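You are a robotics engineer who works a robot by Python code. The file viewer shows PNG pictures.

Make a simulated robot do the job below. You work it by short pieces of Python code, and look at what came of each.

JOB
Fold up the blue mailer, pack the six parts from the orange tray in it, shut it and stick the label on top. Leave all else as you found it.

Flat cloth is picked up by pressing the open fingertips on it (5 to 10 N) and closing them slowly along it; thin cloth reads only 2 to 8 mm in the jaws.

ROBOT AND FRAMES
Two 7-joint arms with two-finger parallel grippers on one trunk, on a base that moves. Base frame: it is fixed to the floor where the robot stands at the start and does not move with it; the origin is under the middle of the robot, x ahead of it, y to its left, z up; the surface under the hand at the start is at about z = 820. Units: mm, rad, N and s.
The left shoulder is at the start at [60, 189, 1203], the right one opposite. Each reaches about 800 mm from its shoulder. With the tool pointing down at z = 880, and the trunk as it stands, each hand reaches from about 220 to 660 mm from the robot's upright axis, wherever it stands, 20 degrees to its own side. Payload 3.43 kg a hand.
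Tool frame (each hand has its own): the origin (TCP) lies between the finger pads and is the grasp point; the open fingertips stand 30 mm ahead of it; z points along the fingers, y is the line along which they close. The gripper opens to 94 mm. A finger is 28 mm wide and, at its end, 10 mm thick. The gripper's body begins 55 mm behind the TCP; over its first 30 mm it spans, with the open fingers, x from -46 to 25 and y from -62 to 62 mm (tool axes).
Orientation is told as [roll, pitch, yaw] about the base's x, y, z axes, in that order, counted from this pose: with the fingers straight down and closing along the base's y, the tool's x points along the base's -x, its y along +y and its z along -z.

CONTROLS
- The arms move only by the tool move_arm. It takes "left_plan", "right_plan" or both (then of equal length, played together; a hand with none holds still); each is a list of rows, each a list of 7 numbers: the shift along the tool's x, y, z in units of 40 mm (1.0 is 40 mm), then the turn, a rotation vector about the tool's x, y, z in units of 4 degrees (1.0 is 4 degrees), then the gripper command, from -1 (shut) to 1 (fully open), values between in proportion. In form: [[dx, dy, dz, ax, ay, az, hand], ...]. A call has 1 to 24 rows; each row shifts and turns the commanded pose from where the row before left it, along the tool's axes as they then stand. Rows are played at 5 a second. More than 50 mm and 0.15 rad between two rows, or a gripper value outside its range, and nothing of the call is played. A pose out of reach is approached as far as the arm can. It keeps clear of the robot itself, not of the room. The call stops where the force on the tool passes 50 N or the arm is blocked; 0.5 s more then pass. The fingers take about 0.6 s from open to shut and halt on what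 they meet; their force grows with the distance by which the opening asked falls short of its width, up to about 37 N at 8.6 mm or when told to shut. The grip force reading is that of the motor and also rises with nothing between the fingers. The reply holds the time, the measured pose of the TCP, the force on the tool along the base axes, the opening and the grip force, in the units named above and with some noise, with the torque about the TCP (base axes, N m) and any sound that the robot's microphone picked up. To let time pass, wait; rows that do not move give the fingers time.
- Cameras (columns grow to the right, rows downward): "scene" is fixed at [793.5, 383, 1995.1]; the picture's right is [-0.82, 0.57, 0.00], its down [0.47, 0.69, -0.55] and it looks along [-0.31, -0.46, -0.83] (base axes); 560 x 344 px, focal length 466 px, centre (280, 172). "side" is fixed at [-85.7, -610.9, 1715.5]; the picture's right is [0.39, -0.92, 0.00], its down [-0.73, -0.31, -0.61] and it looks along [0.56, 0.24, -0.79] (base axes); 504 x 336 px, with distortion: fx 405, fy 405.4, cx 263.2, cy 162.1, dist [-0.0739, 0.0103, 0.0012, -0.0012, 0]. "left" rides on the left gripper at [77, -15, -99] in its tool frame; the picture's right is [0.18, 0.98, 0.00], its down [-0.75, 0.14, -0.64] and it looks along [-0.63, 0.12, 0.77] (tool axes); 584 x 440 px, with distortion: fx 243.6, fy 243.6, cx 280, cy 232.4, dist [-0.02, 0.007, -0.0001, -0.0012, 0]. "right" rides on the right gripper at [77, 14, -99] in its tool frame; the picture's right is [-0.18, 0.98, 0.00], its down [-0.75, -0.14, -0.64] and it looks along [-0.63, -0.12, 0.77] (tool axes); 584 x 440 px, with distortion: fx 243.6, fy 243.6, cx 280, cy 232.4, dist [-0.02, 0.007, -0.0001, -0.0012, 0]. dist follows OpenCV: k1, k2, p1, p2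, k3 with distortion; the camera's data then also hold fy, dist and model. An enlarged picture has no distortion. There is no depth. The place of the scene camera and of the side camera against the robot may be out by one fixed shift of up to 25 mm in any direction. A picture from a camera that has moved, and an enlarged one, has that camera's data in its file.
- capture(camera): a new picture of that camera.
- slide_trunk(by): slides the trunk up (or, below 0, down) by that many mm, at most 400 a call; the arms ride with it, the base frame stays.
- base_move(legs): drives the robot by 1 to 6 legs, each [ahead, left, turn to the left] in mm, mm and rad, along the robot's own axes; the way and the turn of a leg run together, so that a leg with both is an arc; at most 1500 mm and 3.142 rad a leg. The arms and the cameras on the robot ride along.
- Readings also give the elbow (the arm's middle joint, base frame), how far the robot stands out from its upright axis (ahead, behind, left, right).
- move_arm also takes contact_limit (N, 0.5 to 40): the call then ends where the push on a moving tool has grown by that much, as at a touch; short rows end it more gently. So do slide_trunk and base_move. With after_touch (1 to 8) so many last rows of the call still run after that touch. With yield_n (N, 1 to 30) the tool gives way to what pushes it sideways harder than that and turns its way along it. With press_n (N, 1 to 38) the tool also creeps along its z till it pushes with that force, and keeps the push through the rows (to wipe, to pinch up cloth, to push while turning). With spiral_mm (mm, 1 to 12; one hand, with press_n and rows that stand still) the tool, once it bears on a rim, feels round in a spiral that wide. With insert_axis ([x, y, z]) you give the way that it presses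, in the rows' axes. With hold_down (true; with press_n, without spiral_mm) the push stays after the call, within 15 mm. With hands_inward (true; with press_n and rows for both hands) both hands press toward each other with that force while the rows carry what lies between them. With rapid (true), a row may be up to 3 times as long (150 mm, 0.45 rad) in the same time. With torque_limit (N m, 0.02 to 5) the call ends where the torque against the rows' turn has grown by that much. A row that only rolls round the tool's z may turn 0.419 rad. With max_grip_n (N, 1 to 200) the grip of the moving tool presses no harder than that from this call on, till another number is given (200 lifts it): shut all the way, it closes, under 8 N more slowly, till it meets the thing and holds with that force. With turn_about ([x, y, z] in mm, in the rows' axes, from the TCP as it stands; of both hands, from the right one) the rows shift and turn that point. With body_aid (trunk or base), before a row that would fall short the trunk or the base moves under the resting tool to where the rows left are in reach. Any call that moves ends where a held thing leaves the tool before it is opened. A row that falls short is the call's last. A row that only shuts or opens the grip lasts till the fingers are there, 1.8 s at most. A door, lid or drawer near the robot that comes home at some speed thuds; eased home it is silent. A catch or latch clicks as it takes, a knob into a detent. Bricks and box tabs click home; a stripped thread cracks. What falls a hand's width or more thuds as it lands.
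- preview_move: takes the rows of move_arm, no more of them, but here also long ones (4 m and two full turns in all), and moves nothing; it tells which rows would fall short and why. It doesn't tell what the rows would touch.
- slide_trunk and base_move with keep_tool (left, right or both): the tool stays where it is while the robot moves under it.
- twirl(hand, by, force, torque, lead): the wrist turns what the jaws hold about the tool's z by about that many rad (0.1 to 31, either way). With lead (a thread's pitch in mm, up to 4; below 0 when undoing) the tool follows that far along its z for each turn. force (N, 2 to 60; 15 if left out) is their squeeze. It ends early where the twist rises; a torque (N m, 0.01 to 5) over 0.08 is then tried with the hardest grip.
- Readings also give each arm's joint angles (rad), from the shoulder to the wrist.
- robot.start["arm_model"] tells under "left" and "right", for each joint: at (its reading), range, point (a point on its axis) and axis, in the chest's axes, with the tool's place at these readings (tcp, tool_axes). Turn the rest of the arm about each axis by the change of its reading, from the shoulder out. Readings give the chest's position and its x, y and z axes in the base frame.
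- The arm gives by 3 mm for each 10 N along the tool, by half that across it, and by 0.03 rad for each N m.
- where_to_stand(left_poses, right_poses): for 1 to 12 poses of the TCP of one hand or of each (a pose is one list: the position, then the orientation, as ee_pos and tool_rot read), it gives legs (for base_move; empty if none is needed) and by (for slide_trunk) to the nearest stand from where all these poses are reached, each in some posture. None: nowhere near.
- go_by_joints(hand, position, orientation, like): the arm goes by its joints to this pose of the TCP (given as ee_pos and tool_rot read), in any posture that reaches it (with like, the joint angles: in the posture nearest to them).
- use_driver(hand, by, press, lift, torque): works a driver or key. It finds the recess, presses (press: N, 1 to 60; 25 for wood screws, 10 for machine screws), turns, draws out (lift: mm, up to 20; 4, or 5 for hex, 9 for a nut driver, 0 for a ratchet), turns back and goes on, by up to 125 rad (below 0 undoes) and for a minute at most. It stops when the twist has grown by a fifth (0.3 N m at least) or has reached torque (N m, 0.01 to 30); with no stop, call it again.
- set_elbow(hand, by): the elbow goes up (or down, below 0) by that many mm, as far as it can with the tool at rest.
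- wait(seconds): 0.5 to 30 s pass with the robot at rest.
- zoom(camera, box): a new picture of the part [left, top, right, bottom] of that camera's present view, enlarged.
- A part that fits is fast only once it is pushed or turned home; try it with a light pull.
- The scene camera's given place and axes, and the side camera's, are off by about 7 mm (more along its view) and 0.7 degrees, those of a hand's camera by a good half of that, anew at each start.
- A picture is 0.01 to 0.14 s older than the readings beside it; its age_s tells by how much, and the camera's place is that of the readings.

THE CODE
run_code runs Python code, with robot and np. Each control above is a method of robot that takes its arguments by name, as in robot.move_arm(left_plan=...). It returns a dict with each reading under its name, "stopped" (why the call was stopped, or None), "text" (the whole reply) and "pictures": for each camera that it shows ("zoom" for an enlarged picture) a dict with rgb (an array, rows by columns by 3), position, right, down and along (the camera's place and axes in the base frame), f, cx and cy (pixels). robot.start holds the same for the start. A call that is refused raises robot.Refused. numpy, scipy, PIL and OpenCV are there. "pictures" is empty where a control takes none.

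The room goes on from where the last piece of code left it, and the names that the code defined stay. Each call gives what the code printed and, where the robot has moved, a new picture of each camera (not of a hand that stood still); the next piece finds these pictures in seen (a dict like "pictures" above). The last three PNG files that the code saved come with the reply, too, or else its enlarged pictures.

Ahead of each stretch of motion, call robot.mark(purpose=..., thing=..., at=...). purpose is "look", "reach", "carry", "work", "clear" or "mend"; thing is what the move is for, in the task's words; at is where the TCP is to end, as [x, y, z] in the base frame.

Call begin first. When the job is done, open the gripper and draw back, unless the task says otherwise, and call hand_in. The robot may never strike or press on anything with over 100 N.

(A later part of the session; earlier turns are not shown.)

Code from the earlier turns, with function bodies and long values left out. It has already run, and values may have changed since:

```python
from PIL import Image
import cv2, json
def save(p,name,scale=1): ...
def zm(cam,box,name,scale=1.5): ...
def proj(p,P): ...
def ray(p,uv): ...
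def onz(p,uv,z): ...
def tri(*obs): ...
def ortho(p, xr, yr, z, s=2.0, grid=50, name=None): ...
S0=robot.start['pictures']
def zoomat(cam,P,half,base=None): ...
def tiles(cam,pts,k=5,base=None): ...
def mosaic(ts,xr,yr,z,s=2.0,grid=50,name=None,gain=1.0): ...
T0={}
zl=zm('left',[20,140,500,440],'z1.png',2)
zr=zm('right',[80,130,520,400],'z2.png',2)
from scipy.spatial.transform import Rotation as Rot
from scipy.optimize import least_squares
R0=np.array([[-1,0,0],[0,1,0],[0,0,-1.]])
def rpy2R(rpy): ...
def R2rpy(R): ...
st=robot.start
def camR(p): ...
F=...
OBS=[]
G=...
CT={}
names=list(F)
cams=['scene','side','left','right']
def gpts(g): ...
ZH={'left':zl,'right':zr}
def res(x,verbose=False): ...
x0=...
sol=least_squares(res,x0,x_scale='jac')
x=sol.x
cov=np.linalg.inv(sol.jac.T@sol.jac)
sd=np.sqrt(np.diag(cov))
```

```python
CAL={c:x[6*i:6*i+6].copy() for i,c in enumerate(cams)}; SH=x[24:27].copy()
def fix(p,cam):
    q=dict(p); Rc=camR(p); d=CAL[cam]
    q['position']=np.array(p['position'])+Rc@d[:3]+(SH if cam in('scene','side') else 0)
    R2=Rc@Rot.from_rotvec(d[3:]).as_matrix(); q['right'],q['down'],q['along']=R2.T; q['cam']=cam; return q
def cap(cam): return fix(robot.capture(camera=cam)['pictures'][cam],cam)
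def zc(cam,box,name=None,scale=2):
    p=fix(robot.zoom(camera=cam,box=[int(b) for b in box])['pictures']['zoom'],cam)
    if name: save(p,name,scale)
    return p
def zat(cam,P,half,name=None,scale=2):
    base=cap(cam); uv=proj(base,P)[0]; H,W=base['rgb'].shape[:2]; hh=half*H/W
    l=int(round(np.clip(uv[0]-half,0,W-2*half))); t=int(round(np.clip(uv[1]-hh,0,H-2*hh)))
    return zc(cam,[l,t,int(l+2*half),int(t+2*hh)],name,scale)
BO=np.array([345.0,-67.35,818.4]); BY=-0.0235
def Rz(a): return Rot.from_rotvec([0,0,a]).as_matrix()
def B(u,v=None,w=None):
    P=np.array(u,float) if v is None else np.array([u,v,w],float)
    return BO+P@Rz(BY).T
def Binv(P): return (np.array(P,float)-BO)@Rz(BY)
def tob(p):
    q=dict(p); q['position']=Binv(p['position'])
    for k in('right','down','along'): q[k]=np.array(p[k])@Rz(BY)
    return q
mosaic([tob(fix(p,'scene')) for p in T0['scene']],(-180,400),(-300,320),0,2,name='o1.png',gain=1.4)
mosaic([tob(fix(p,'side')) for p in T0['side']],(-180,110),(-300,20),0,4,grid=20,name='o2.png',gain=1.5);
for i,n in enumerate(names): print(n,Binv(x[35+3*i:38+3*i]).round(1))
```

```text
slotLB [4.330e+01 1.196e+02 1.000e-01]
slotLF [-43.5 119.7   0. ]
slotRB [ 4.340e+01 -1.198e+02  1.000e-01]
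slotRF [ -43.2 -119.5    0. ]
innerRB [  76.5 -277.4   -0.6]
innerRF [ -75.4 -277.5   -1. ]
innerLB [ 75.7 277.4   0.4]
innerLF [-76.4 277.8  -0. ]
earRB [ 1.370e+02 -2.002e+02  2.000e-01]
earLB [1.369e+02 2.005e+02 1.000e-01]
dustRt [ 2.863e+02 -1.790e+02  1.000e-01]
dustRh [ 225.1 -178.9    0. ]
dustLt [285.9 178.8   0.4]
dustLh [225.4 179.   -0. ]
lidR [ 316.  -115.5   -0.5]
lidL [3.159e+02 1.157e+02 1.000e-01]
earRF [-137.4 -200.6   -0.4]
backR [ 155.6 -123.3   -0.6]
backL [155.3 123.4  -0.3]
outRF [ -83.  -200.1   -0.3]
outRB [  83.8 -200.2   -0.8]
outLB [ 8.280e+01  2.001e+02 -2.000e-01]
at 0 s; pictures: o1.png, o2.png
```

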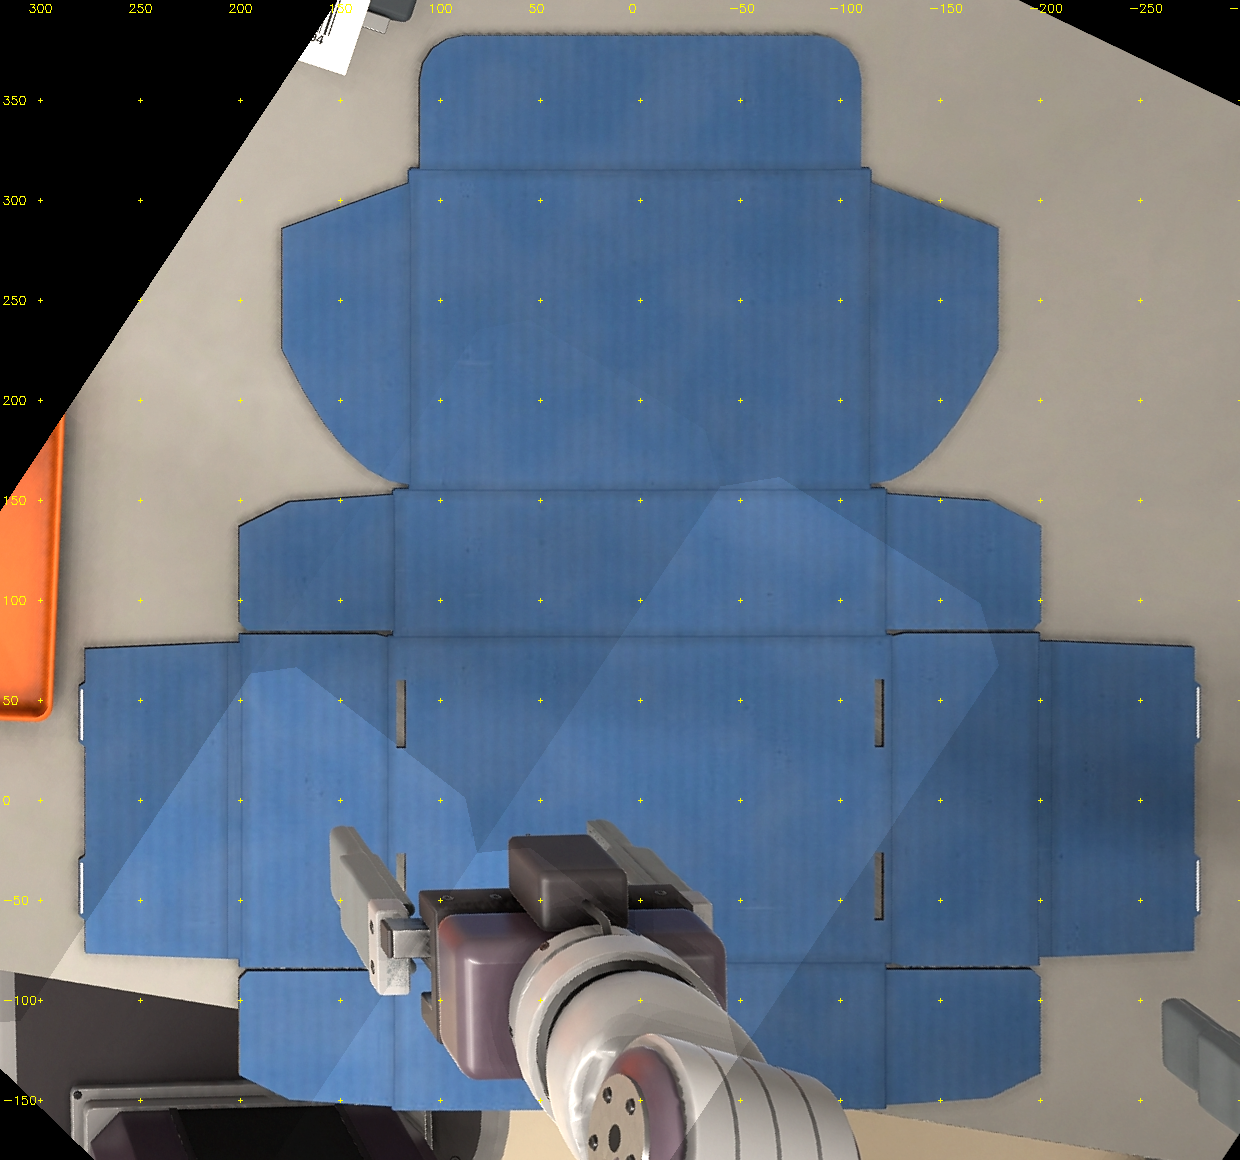

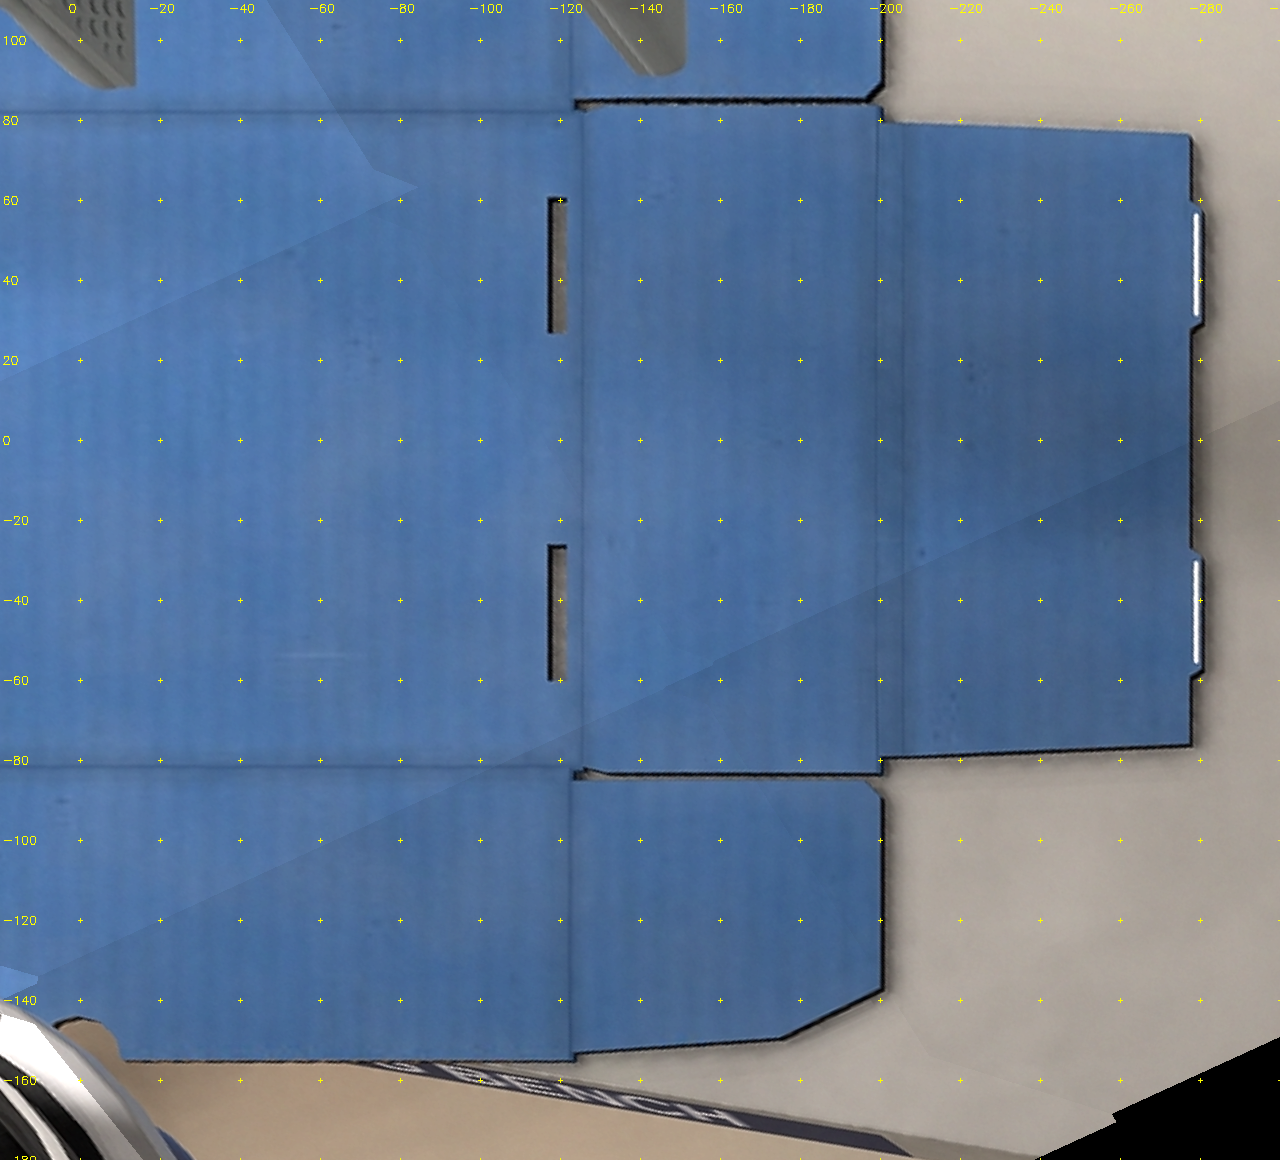

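```python
np.set_printoptions(suppress=True,precision=2,linewidth=150)
AM=robot.start['arm_model']; last=dict(robot.start); CMD={}; GR={'left':1.0,'right':1.0}
def meas(h,r=None):
    r=r or last; return np.array(r[h+'_ee_pos'],float),rpy2R(r[h+'_tool_rot'])
for h in('left','right'): CMD[h]=meas(h)
def rv(v): return Rot.from_rotvec(v).as_matrix()
def chest(r=None):
    r=r or last; return np.array(r['chest position'],float),np.array(r['chest axes'],float).T
def fk(h,q,ch=None):
    m=AM[h]; R=np.eye(3); t=np.zeros(3); pts=[]
    for i in range(7):
        a=np.array(m['axis'][i]); a=a/np.linalg.norm(a); p=np.array(m['point'][i]); pts.append(R@p+t)
        Ri=rv(a*(q[i]-m['at'][i])); t=t+R@(p-Ri@p); R=R@Ri
    cp,cR=ch or chest()
    return cR@(R@np.array(m['tcp'])+t)+cp, cR@R@np.array(m['tool_axes']).T, np.array(pts)@cR.T+cp
def ik(h,P,R,q0=None,ch=None):
    q0=np.array(q0 if q0 is not None else last[h+'_joint angles']); lo,hi=np.array(AM[h]['range']).T; lo=lo+0.03; hi=hi-0.03
    q0=np.clip(q0,lo+1e-3,hi-1e-3)
    def f(q):
        p,r,_=fk(h,q,ch); return np.concatenate([p-P,200*Rot.from_matrix(r@R.T).as_rotvec(),0.3*(q-q0)])
    s=least_squares(f,q0,bounds=(lo,hi)); return s.x,np.linalg.norm(s.fun[:6])
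def tool(zdir,ydir):
    z=np.array(zdir,float); z/=np.linalg.norm(z); y=np.array(ydir,float); y=y-z*(y@z); y/=np.linalg.norm(y); return np.stack([np.cross(y,z),y,z],1)
def Rx(a): return rv([np.radians(a),0,0])
def Ry(a): return rv([0,np.radians(a),0])
def Rzd(a): return rv([0,0,np.radians(a)])
def slerp(Ra,Rb,t): return Ra@rv(Rot.from_matrix(Ra.T@Rb).as_rotvec()*t)
def ang(Ra,Rb): return np.linalg.norm(Rot.from_matrix(Ra.T@Rb).as_rotvec())
def to_rows(start,poses):
    P,R=start; rows=[]
    for Pn,Rn,g in poses:
        rows.append([float(a) for a in np.concatenate([R.T@(Pn-P)/40,Rot.from_matrix(R.T@Rn).as_rotvec()/np.radians(4),[np.clip(g,-1,1)]])]); P,R=Pn,Rn
    return rows
def gcmd(w): return w/47.-1
def path(start,wps,v=35,w=0.12,n=None,smooth=1,ease=True):
    # start,(wps): (P,R,g); evenly timed rows through the waypoints, corners rounded
    W=[start]+list(wps); L=[max(np.linalg.norm(b[0]-a[0])/v,ang(a[1],b[1])/w,1e-3) for a,b in zip(W,W[1:])]
    S=np.concatenate([[0],np.cumsum(L)]); N=n or max(1,int(np.ceil(S[-1]))+(1 if ease and S[-1]>2 else 0))
    wt=np.ones(N)
    if ease and N>3: wt[0]=wt[-1]=0.5
    ts=np.cumsum(wt)/wt.sum()*S[-1]; out=[]
    for t in ts:
        i=min(np.searchsorted(S,t-1e-9)-1,len(L)-1); i=max(i,0); f=(t-S[i])/L[i]; a,b=W[i],W[i+1]
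        out.append([a[0]+(b[0]-a[0])*f,slerp(a[1],b[1],f),a[2]+(b[2]-a[2])*f])
    for k in range(smooth):
        Ps=[start[0]]+[o[0] for o in out]
        for i in range(N-1): out[i][0]=0.25*Ps[i]+0.5*Ps[i+1]+0.25*Ps[i+2]
    return [tuple(o) for o in out]
def cur(h): return (CMD[h][0].copy(),CMD[h][1].copy(),GR[h])
def rep(r,hs=('left','right')):
    print('t',r['time_s'],'stopped:',r['stopped'],{k:v for k,v in r.items() if k not in robot.start and k!='pictures'})
    for h in hs:
        P,R=meas(h,r); print(' ',h,'P',P,'cmd-P',CMD[h][0]-P,'dR',round(np.degrees(ang(R,CMD[h][1])),1),'F',r[h+'_force'],'T',r[h+'_ft_torque'],'w',r[h+'_gripper_width'],r[h+'_grasp_force'],'q',np.array(r[h+'_joint angles']))
def play(left=None,right=None,quiet=False,**kw):
    global last
    pl={h:list(p) for h,p in(('left',left),('right',right)) if p}; n=max(len(p) for p in pl.values())
    for h in pl: pl[h]+= [pl[h][-1]]*(n-len(pl[h]))
    k=int(np.ceil(n/24)); cuts=np.linspace(0,n,k+1).round().astype(int)
    for a,b in zip(cuts,cuts[1:]):
        r=robot.move_arm(**{h+'_plan':to_rows(CMD[h],p[a:b]) for h,p in pl.items()},**kw); last=r
        for h,p in pl.items():
            CMD[h]=(p[b-1][0].copy(),p[b-1][1].copy()); GR[h]=p[b-1][2]
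        if not quiet: rep(r,list(pl))
        if r['stopped'] or 'press_n' in kw or 'yield_n' in kw:
            for h in pl: CMD[h]=meas(h,r)
        if r['stopped']: break
    return r
def preview(left=None,right=None):
    pl={h:list(p) for h,p in(('left',left),('right',right)) if p}; n=max(len(p) for p in pl.values())
    for h in pl:
        pl[h]+= [pl[h][-1]]*(n-len(pl[h]))
        if n>24: pl[h]=[pl[h][i] for i in np.linspace(0,n-1,24).round().astype(int)]
    r=robot.preview_move(**{h+'_plan':to_rows(CMD[h],p) for h,p in pl.items()}); print(r['text']); return r
# box model: panels in the flat blank's frame
def sym(pts): return pts+[(u,-v) for u,v in pts[::-1]]
PAN={'floor':(None,None,None,sym([(-82,125.5),(82,125.5)])),
'front':('floor',(-82,0),(0,1),sym([(-82,123),(-155,123),(-155,10),(-145,0)])),
'back':('floor',(82,0),(0,-1),sym([(82,123),(155.3,123)])),
'lid':('back',(155.3,0),(0,-1),sym([(155.3,115),(315.5,115)])),
'tuck':('lid',(315.2,0),(0,-1),sym([(315.2,110),(362,110),(376,104),(383,90)]))}
for s,n in((1,'L'),(-1,'R')):
    m=lambda pts:[(u,s*v) for u,v in pts]
    PAN['earF'+n]=('front',(0,s*122.5),(s,0),m([(-85,122.5),(-85,196),(-89,200.3),(-137,200.3),(-149.5,175),(-153,122.5)]))
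    PAN['earB'+n]=('back',(0,s*122.5),(s,0),m([(85,122.5),(85,196),(89,200.3),(137,200.3),(149.5,175),(153,122.5)]))
    PAN['out'+n]=('floor',(0,s*125.5),(s,0),m([(-83.3,125.5),(-83.3,199.3),(83.3,199.3),(83.3,125.5)]))
    PAN['spine'+n]=('out'+n,(0,s*199.3),(s,0),m([(-79.5,199.3),(-79.5,205.8),(79.5,205.8),(79.5,199.3)]))
    PAN['in'+n]=('spine'+n,(0,s*205.8),(s,0),m([(-79.5,205.8),(-76,277.4),(-59,277.4),(-57,280.5),(-30,280.5),(-28,277.4),(28,277.4),(30,280.5),(57,280.5),(59,277.4),(76,277.4),(79.5,205.8)]))
    PAN['dust'+n]=('lid',(0,s*114.7),(s,0),m([(158,114.7),(159,122),(165,136),(176,148),(191,159),(225.3,179),(286,179),(309,114.7)]))
ANG={n:0. for n in PAN}
def ptf(n,A=None):
    A=ANG if A is None else A; par,p,a,_=PAN[n]
    if par is None: return np.eye(3),np.zeros(3)
    R,t=ptf(par,A); p=np.array([*p,-0.75]); Ri=rv(np.array([*a,0.])*np.radians(A.get(n,0))); return R@Ri,t+R@(p-Ri@p)
def ppt(n,u,v,w=0,A=None):
    R,t=ptf(n,A); return B(R@np.array([u,v,w],float)+t)
def poly(n,A=None): return np.array([ppt(n,u,v,-0.75,A) for u,v in PAN[n][3]])
def overlay(p,name,A=None,scale=2,extra=[],only=None,gain=1.3):
    im=cv2.resize(np.clip(np.array(p['rgb'])*gain,0,255).astype(np.uint8),None,fx=scale,fy=scale,interpolation=cv2.INTER_CUBIC)
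    for Q,col in [(poly(n,A),(255,255,0)) for n in (PAN if only is None else only)]+[(np.array(e),(255,0,0)) for e in extra]:
        D=np.concatenate([np.linspace(a,b,8) for a,b in zip(Q,np.roll(Q,-1,0))]); uv=proj(p,D)*scale-0.5
        for a,b in zip(uv,uv[1:]):
            if max(abs(a).max(),abs(b).max())<5000: cv2.line(im,tuple((a*16).astype(int)),tuple((b*16).astype(int)),col,1,cv2.LINE_AA,4)
    Image.fromarray(im).save(name)
p=zc('scene',[330,40,560,330]); save(p,'z1.png',2)
a=zc('scene',[60,10,240,200],'z2.png'); b=zc('side',[280,50,504,270],'z3.png'); PA,PB=a,b
```

```text
at 0 s; pictures: z1.png, z2.png, z3.png
```

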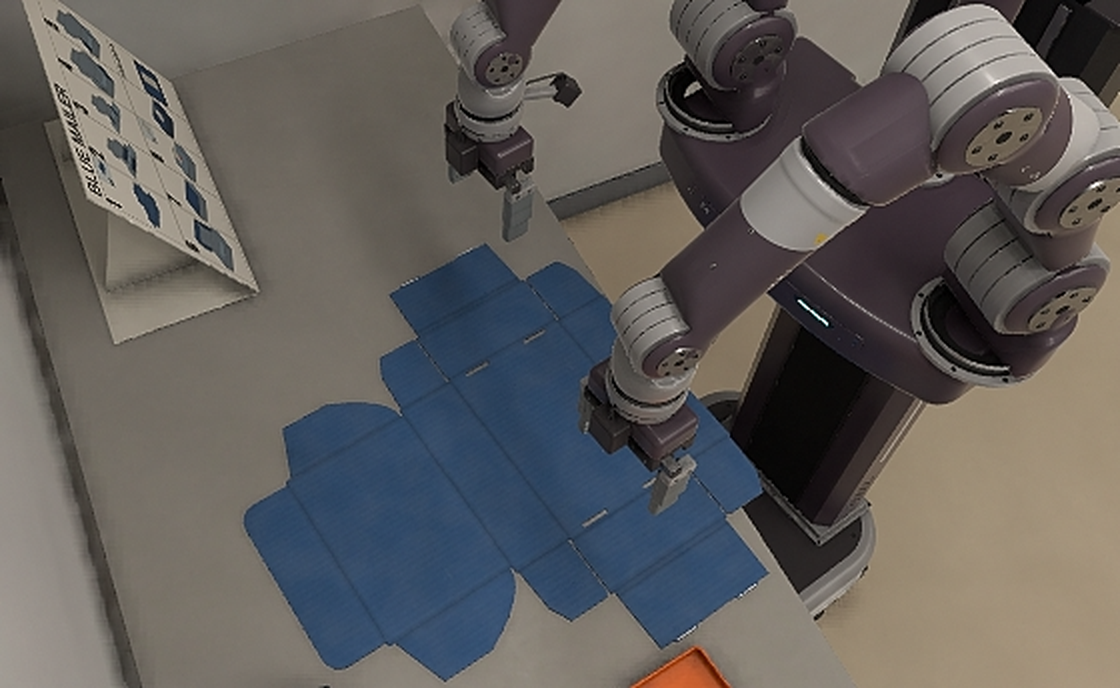

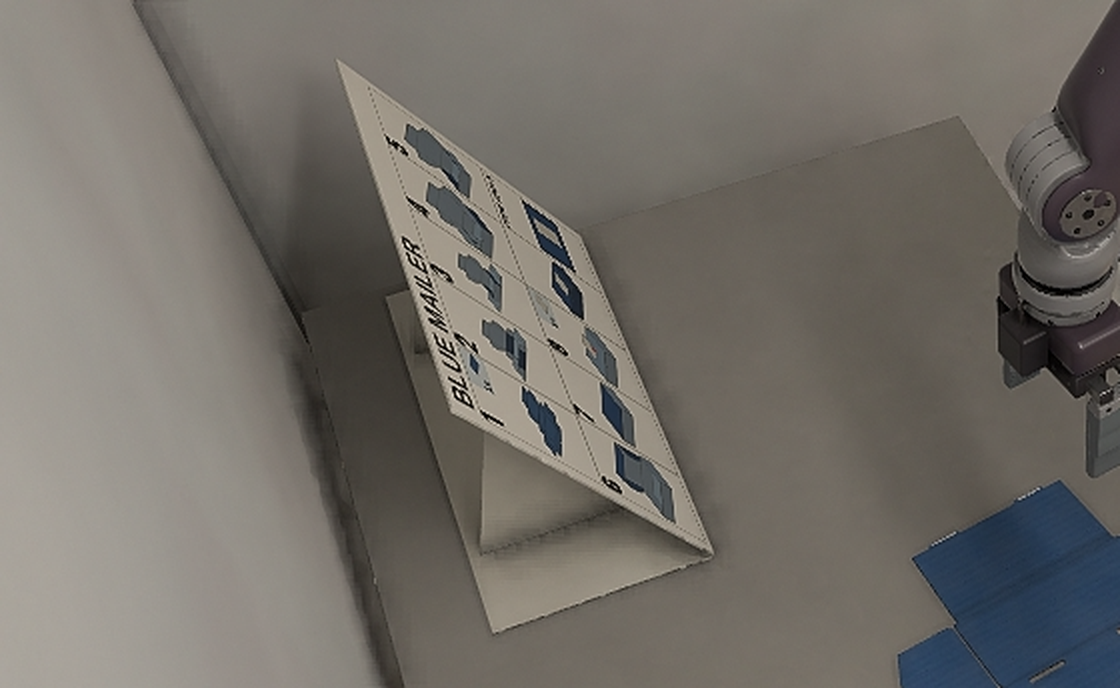

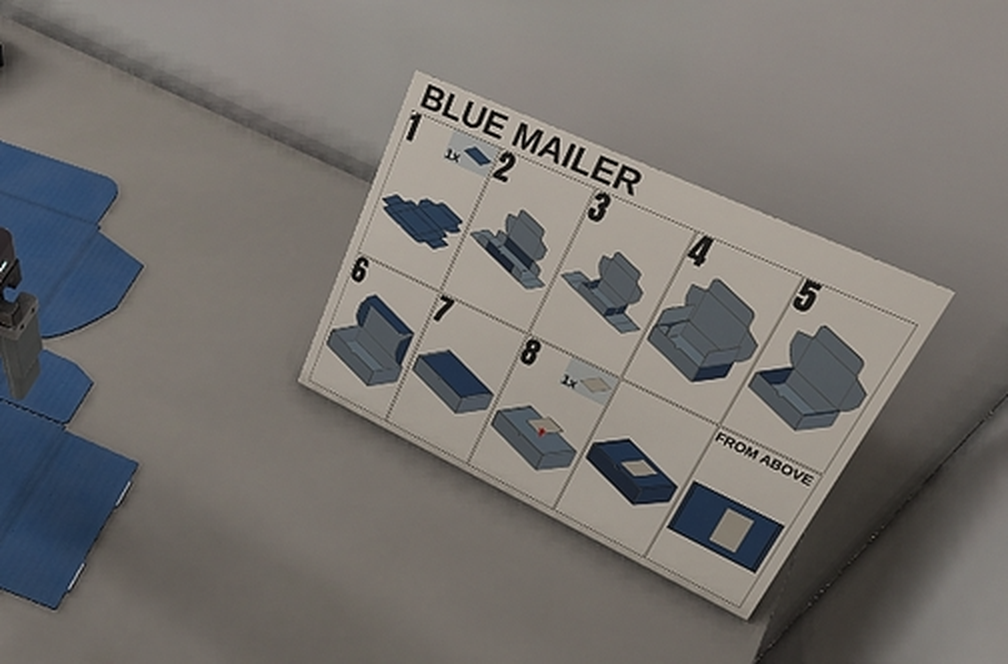

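```python
print('card TL',tri((PA,(451/2,413/2)),(PB,(415/2,70/2))),'BL',tri((PA,(713/2,553/2)),(PB,(298/2,381/2))))
print('card TR',tri((PA,(337/2,58/2)),(PB,(955/2,291/2))),'BR',tri((PA,(582/2,228/2)),(PB,(749/2,621/2))))
def hboxes(h,w):
    s=-1 if h=='left' else 1; a=w/2
    return {'f+':((-14,a,5),(14,a+10,30)),'f-':((-14,-a-10,5),(14,-a,30)),'F+':((-14,a,-55),(14,a+15,5)),'F-':((-14,-a-15,-55),(14,-a,5)),
     'body':((-46,-48,-85),(25,48,-55)),'body2':((-30,-52,-108),(28,52,-78)),'wrist':((-38,-38,-165),(38,38,-108)),'j6':((-40,-40,-245),(40,40,-165)),
     'cam':((68,s*15-20,-128),(108,s*15+22,-88)),'brk':((35,s*10-10,-145),(90,s*10+10,-120))}
def boxpts(lo,hi,d=8):
    ax=[np.linspace(l,u,max(2,int((u-l)/d)+1)) for l,u in zip(lo,hi)]; P=np.stack(np.meshgrid(*ax,indexing='ij'),-1).reshape(-1,3)
    return P[((P==np.array(lo))|(P==np.array(hi))).any(1)]
def hedges(h,P,R,w):
    E=[]
    for lo,hi in hboxes(h,w).values():
        for k in range(3):
            for c in(lo[k],hi[k]):
                o=[i for i in range(3) if i!=k]; Q=np.zeros((4,3)); Q[:,k]=c
                Q[:,o[0]]=[lo[o[0]],hi[o[0]],hi[o[0]],lo[o[0]]]; Q[:,o[1]]=[lo[o[1]],lo[o[1]],hi[o[1]],hi[o[1]]]; E.append(Q@R.T+P)
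    return E
def panpts(n,d=4):
    Q=np.array(PAN[n][3],np.float32); g=np.stack(np.meshgrid(np.arange(Q[:,0].min(),Q[:,0].max(),d),np.arange(Q[:,1].min(),Q[:,1].max(),d)),-1).reshape(-1,2)
    g=[p for p in g if cv2.pointPolygonTest(Q,(float(p[0]),float(p[1])),False)>=0]
    e=np.concatenate([np.linspace(a,b,int(np.linalg.norm(b-a)/2)+2) for a,b in zip(Q,np.roll(Q,-1,0))]); g=np.concatenate([np.array(g).reshape(-1,2),e])
    return np.c_[g,np.full(len(g),-0.75)]
PP={n:panpts(n) for n in PAN}
def cloud(n,A=None):
    R,t=ptf(n,A); return B(PP[n]@R.T+t)
def bdist(Q,lo,hi):
    d=np.maximum(np.array(lo)-Q,Q-np.array(hi)); return (np.linalg.norm(np.maximum(d,0),axis=1)+np.minimum(d.max(1),0)).min()
def clear(h,pose,A=None,thr=6,other=None,skip=()):
    P,R,g=pose; w=(g+1)*47; out={}
    for n in PAN:
        if n in skip: continue
        Q=(cloud(n,A)-P)@R
        for k,(lo,hi) in hboxes(h,w).items():
            d=bdist(Q,lo,hi)
            if d<thr: out[k+'/'+n]=round(float(d),1)
    for k,(lo,hi) in hboxes(h,w).items():
        d=(boxpts(lo,hi,100)@R.T+P)[:,2].min()-(BO[2]-1.5)
        if d<thr: out[k+'/table']=round(float(d),1)
    if other:
        oh='right' if h=='left' else 'left'; Q=np.concatenate([boxpts(lo,hi) for lo,hi in hboxes(oh,(other[2]+1)*47).values()])@other[1].T+other[0]; Q=(Q-P)@R
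        out['hands']=round(float(min(bdist(Q,lo,hi) for lo,hi in hboxes(h,w).values())),0)
    return out
E=hedges('right',*meas('right'),94)
overlay(zat('scene',meas('right')[0]+[0,0,90],70),'z1.png',extra=E); overlay(zat('side',meas('right')[0]+[0,0,90],80),'z2.png',extra=E)
```

```text
card TL (array([ 701.39, -471.99, 1081.53]), [0.007701003786793539, 0.007701003786787757]) BL (array([ 552.27, -445.6 ,  821.49]), [0.17792382807478538, 0.17792382807475746])
card TR (array([ 620.75, -886.06, 1083.21]), [1.5811662270446576, 1.5811662270441642]) BR (array([ 469.17, -860.08,  826.95]), [0.30229266023977236, 0.30229266023981843])
at 0 s; pictures: z1.png, z2.png
```

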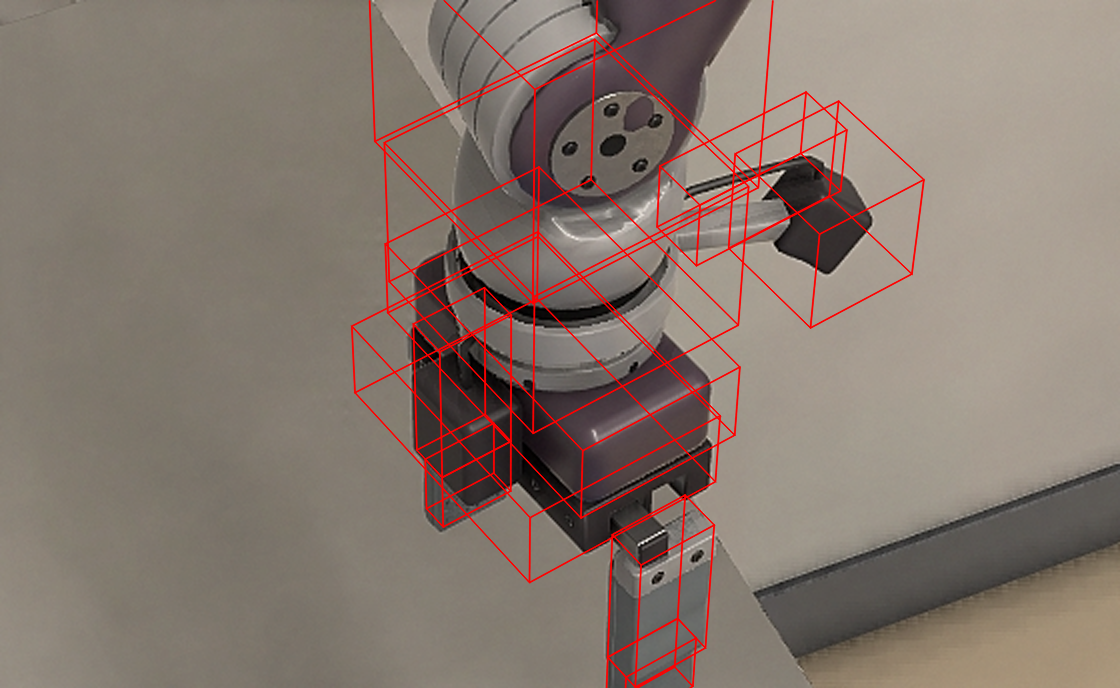

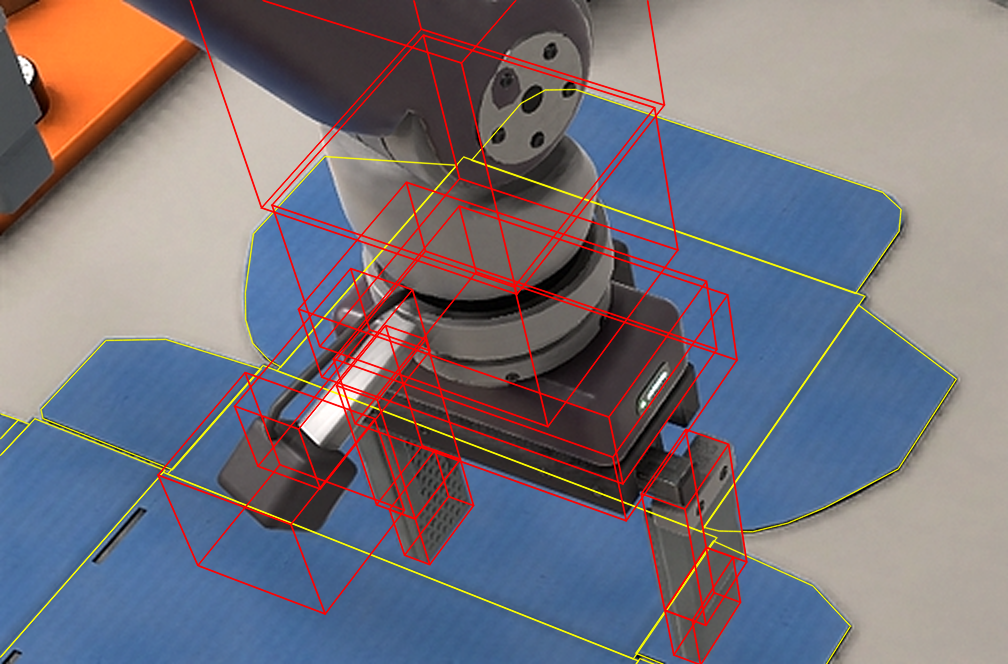

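```python
def hboxes(h,w):
    s=-1 if h=='left' else 1; a=w/2
    return {'f+':((-14,a,5),(14,a+10,30)),'f-':((-14,-a-10,5),(14,-a,30)),'F+':((-14,a,-55),(14,a+15,5)),'F-':((-14,-a-15,-55),(14,-a,5)),
     'body':((-25,-48,-78),(25,48,-53)),'bump':((-47,-24,-118),(-25,24,-56)),'body2':((-28,-52,-108),(28,52,-78)),'wrist':((-38,-38,-165),(38,38,-108)),'j6':((-40,-40,-245),(40,40,-165)),
     'cam':((68,s*15-18,-124),(102,s*15+20,-88)),'brk':((35,s*10-10,-140),(90,s*10+10,-108))}
def BR(R): return Rz(BY)@R
def at(tp,Pw,R,w): return (np.array(Pw,float)-R@np.array(tp,float),R,gcmd(w))
def holdpose(h,u,v,tilt,dz=0,pitch=0):
    s=1 if h=='left' else -1; t=np.radians(tilt)
    R=BR(Ry(-pitch)@tool((0,-s*np.sin(t),-np.cos(t)),(0,1,0)))
    return at((0,s*10,30),B(u,v,dz),R,0)
for u,v,t in [(-40,-85,40),(-10,-95,40),(-5,-100,45),(0,-100,50)]:
    hp=holdpose('right',u,v,t); print(u,v,t,ik('right',hp[0],hp[1]))
    for A in [dict(back=110),dict(back=120),dict(back=130),dict(front=80),dict(front=110),dict(front=125)]:
        print('   ',A,{k:d for k,d in clear('right',hp,A,8).items() if 'floor' not in k and 'table' not in k})
t=np.radians(2); RL0=BR(tool((0,-np.sin(t),-np.cos(t)),(0,1,0)))
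lp=at((0,47,30),B(243,183,-1.3),RL0,94); print(lp[0],ik('left',lp[0],lp[1]))
preview(left=[lp],right=[holdpose('right',-5,-100,45)]);
```

```text
-40 -85 40 (array([ 0.42,  0.43,  1.41,  1.24,  1.11,  0.72, -1.48]), np.float64(0.0020726624019855896))
    {'back': 110} {}
    {'back': 120} {'bump/dustR': -1.0, 'wrist/dustR': -10.3, 'j6/dustR': -0.2}
    {'back': 130} {'body/lid': -1.5, 'bump/lid': 0.1, 'body2/lid': -5.5, 'body/dustR': -0.4, 'bump/dustR': -10.5, 'body2/dustR': -11.9, 'wrist/dustR': -28.1}
    {'front': 80} {}
    {'front': 110} {'F+/front': 3.0, 'F-/front': 4.9, 'body/front': 6.6, 'F+/earFR': 3.7, 'F-/earFR': 3.8, 'body/earFR': -6.7, 'body2/earFR': -0.8}
    {'front': 125} {'f+/front': 4.7, 'F+/front': -7.0, 'F-/front': -7.1, 'F+/earFR': 1.8, 'F-/earFR': -7.4, 'body/earFR': -10.8, 'body2/earFR': 5.5}
-10 -95 40 (array([ 0.41,  0.55,  1.25,  1.24,  1.07,  0.74, -1.43]), np.float64(0.0018982104035694522))
    {'back': 110} {'bump/dustR': -2.0, 'wrist/dustR': -6.2, 'j6/dustR': 3.0}
    {'back': 120} {'body/lid': 0.5, 'body2/lid': 1.9, 'body/dustR': -1.0, 'bump/dustR': -11.0, 'body2/dustR': -10.0, 'wrist/dustR': -22.2, 'j6/dustR': 6.2}
    {'back': 130} {'body/lid': -7.5, 'body2/lid': 1.9, 'bump/earBR': 5.3, 'F+/dustR': 7.2, 'body/dustR': -12.3, 'bump/dustR': -4.6, 'body2/dustR': -14.9, 'wrist/dustR': -17.8, 'brk/dustR': 2.0}
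    {'front': 80} {}
    {'front': 110} {}
    {'front': 125} {'body/earFR': 7.6}
-5 -100 45 (array([ 0.47,  0.68,  1.12,  1.25,  1.05,  0.83, -1.46]), np.float64(0.0016829009199282434))
    {'back': 110} {'bump/dustR': -0.8, 'body2/dustR': 7.1, 'wrist/dustR': -3.0}
    {'back': 120} {'body/lid': 4.4, 'bump/earBR': 5.9, 'body/dustR': -2.4, 'bump/dustR': -10.2, 'body2/dustR': -11.5, 'wrist/dustR': -10.6}
    {'back': 130} {'body/lid': 2.7, 'bump/earBR': 0.1, 'F+/dustR': 5.5, 'body/dustR': -12.5, 'bump/dustR': 0.1, 'body2/dustR': -14.9, 'wrist/dustR': -10.9}
    {'front': 80} {}
    {'front': 110} {}
    {'front': 125} {}
0 -100 50 (array([ 0.5 ,  0.8 ,  1.01,  1.25,  1.03,  0.91, -1.48]), np.float64(0.0015257057491897623))
    {'back': 110} {'bump/dustR': 3.5, 'body2/dustR': 4.2, 'wrist/dustR': 0.9}
    {'back': 120} {'bump/earBR': 0.9, 'body/dustR': -4.0, 'bump/dustR': -2.8, 'body2/dustR': -12.8, 'wrist/dustR': -2.9}
    {'back': 130} {'bump/earBR': -4.2, 'F+/dustR': 4.7, 'body/dustR': -12.3, 'bump/dustR': 4.8, 'body2/dustR': -14.8, 'wrist/dustR': -2.8}
    {'front': 80} {}
    {'front': 110} {}
    {'front': 125} {}
[591.15  63.98 848.72] (array([-0.22,  1.42,  0.05,  0.83,  0.05,  0.84,  0.16]), np.float64(0.0023753400129171427))
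every row is in reach
at 0 s; pictures: scene, side
```

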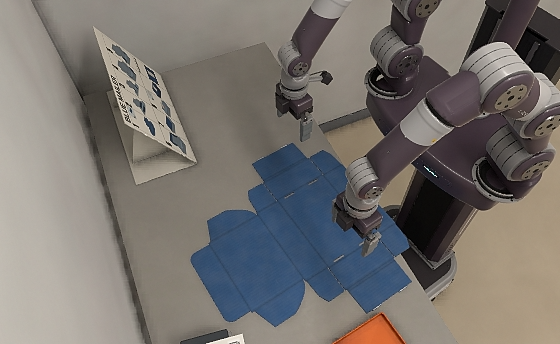

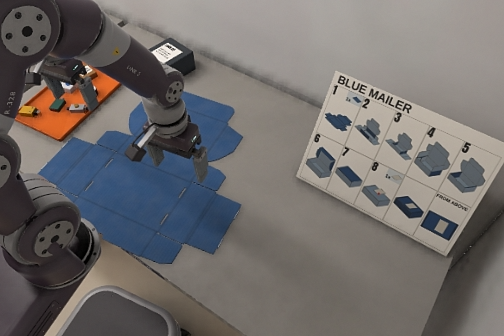

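```python
hp=holdpose('right',-56,-85,42,dz=10)
for A in [dict(back=120),dict(back=128)]: print(A,clear('right',hp,A,8))
lp=at((0,47,30),B(243,184,8),RL0,94)
def up(p,dz,g=None): return (p[0]+[0,0,dz],p[1],p[2] if g is None else g)
robot.mark(purpose='reach',thing='blue mailer: hold its floor, get at the edge of the lid',at=[float(a) for a in lp[0]])
pl=path(cur('left'),[up(lp,45),lp],n=12); pr=path(cur('right'),[up(hp,40),hp],n=12)
r=play(pl,pr); print(r['text'])
```

```text
{'back': 120} {'bump/dustR': 7.3, 'wrist/dustR': -2.7}
{'back': 128} {'body2/lid': 2.1, 'bump/dustR': -9.7, 'body2/dustR': -4.2, 'wrist/dustR': -20.8}
t 3.5 stopped: None {"left joints allow a turn about the tool's z of": [3.142, -2.793], "right joints allow a turn about the tool's z of": [5.061, -1.571]}
  left P [589.6  66.7 858.1] cmd-P [ 1.58 -1.72 -0.08] dR 0.2 F [0.2, 0.0, -0.2] T [-0.02, 0.03, -0.02] w 93.9 0.1 q [-0.21  1.34  0.13  0.83  0.04  0.83  0.16]
  right P [ 286.3 -163.8  858.5] cmd-P [ 0.42  0.15 -1.11] dR 0.3 F [0.4, 0.4, 0.0] T [0.02, 0.0, 0.02] w 0.0 28.3 q [ 0.46  0.43  1.33  1.39  1.15  0.73 -1.6 ]
time_s: 3.5
left_ee_pos: [589.6, 66.7, 858.1]
left_tool_rot: [-0.034, -0.002, -0.02]
left_force: [0.2, 0.0, -0.2]
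left_ft_torque: [-0.02, 0.03, -0.02]
left_gripper_width: 93.9
left_grasp_force: 0.1
left_joint angles: [-0.213, 1.339, 0.133, 0.834, 0.044, 0.826, 0.164]
left_elbow: [369.4, 124.1, 1221.2]
right_ee_pos: [286.3, -163.8, 858.5]
right_tool_rot: [0.732, -0.004, -0.021]
right_force: [0.4, 0.4, 0.0]
right_ft_torque: [0.02, 0.0, 0.02]
right_gripper_width: 0.0
right_grasp_force: 28.3
right_joint angles: [0.464, 0.435, 1.333, 1.386, 1.148, 0.728, -1.599]
right_elbow: [251.3, -285.5, 1280.9]
left joints allow a turn about the tool's z of: [3.142, -2.793]
right joints allow a turn about the tool's z of: [5.061, -1.571]
trunk travel left (down, up): [-775.0, 215.0]
robot x, y, heading: [-0.6, -0.9, 0.004]
stands out: [637.0, 230.0, 266.0, 358.0]
chest position: [3.8, 0.2, 1203.4]
chest axes: [[1.0, 0.0, -0.002], [0.0, 1.0, 0.0007], [0.002, -0.0007, 1.0]]
at 4 s; pictures: scene, right, left, side
```

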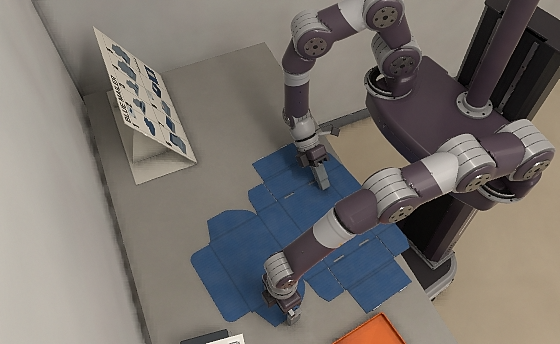

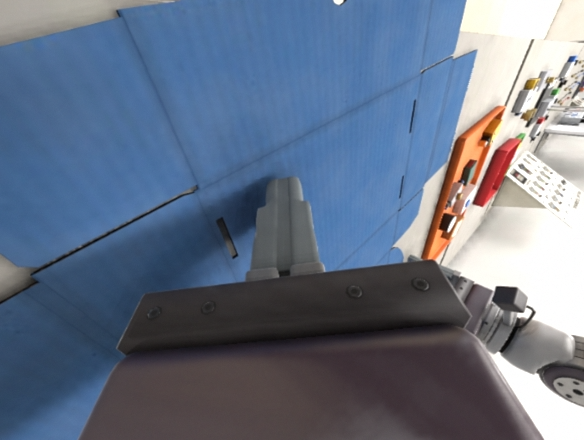

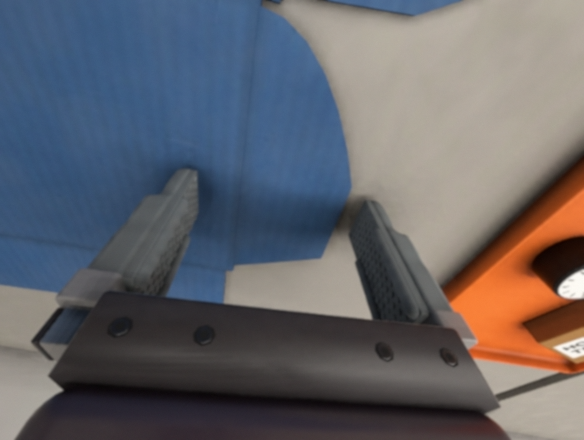

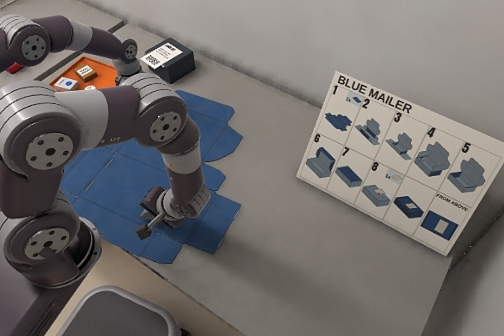

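```python
L1=cap('left'); R1=cap('right')
def toolpose(h,p=None):
    p=p or robot.capture(camera=h)['pictures'][h]
    R=camR(p)@CT[h][1].T; return np.array(p['position'])-R@CT[h][0],R
for h in('left','right'):
    for i in range(3): print(h,toolpose(h)[0],R2rpy(toolpose(h)[1])*1000)
overlay(L1,'z1.png',extra=hedges('left',*meas('left'),94)[:12],gain=1.1); overlay(R1,'z2.png',extra=hedges('right',*meas('right'),0)[:12],gain=1.0)
p=zat('side',[760,110,880],40,'z3.png'); LAB_side=p
```

```text
left [589.07  67.78 860.  ] [-33.3   -0.52 -19.6 ]
left [589.07  67.78 860.  ] [-33.3   -0.52 -19.6 ]
left [589.07  67.78 860.  ] [-33.3   -0.52 -19.6 ]
right [ 286.53 -163.02  857.39] [733.58  -3.91 -21.9 ]
right [ 286.53 -163.02  857.39] [733.58  -3.91 -21.9 ]
right [ 286.53 -163.02  857.39] [733.58  -3.91 -21.9 ]
at 4 s; pictures: z1.png, z2.png, z3.png
```

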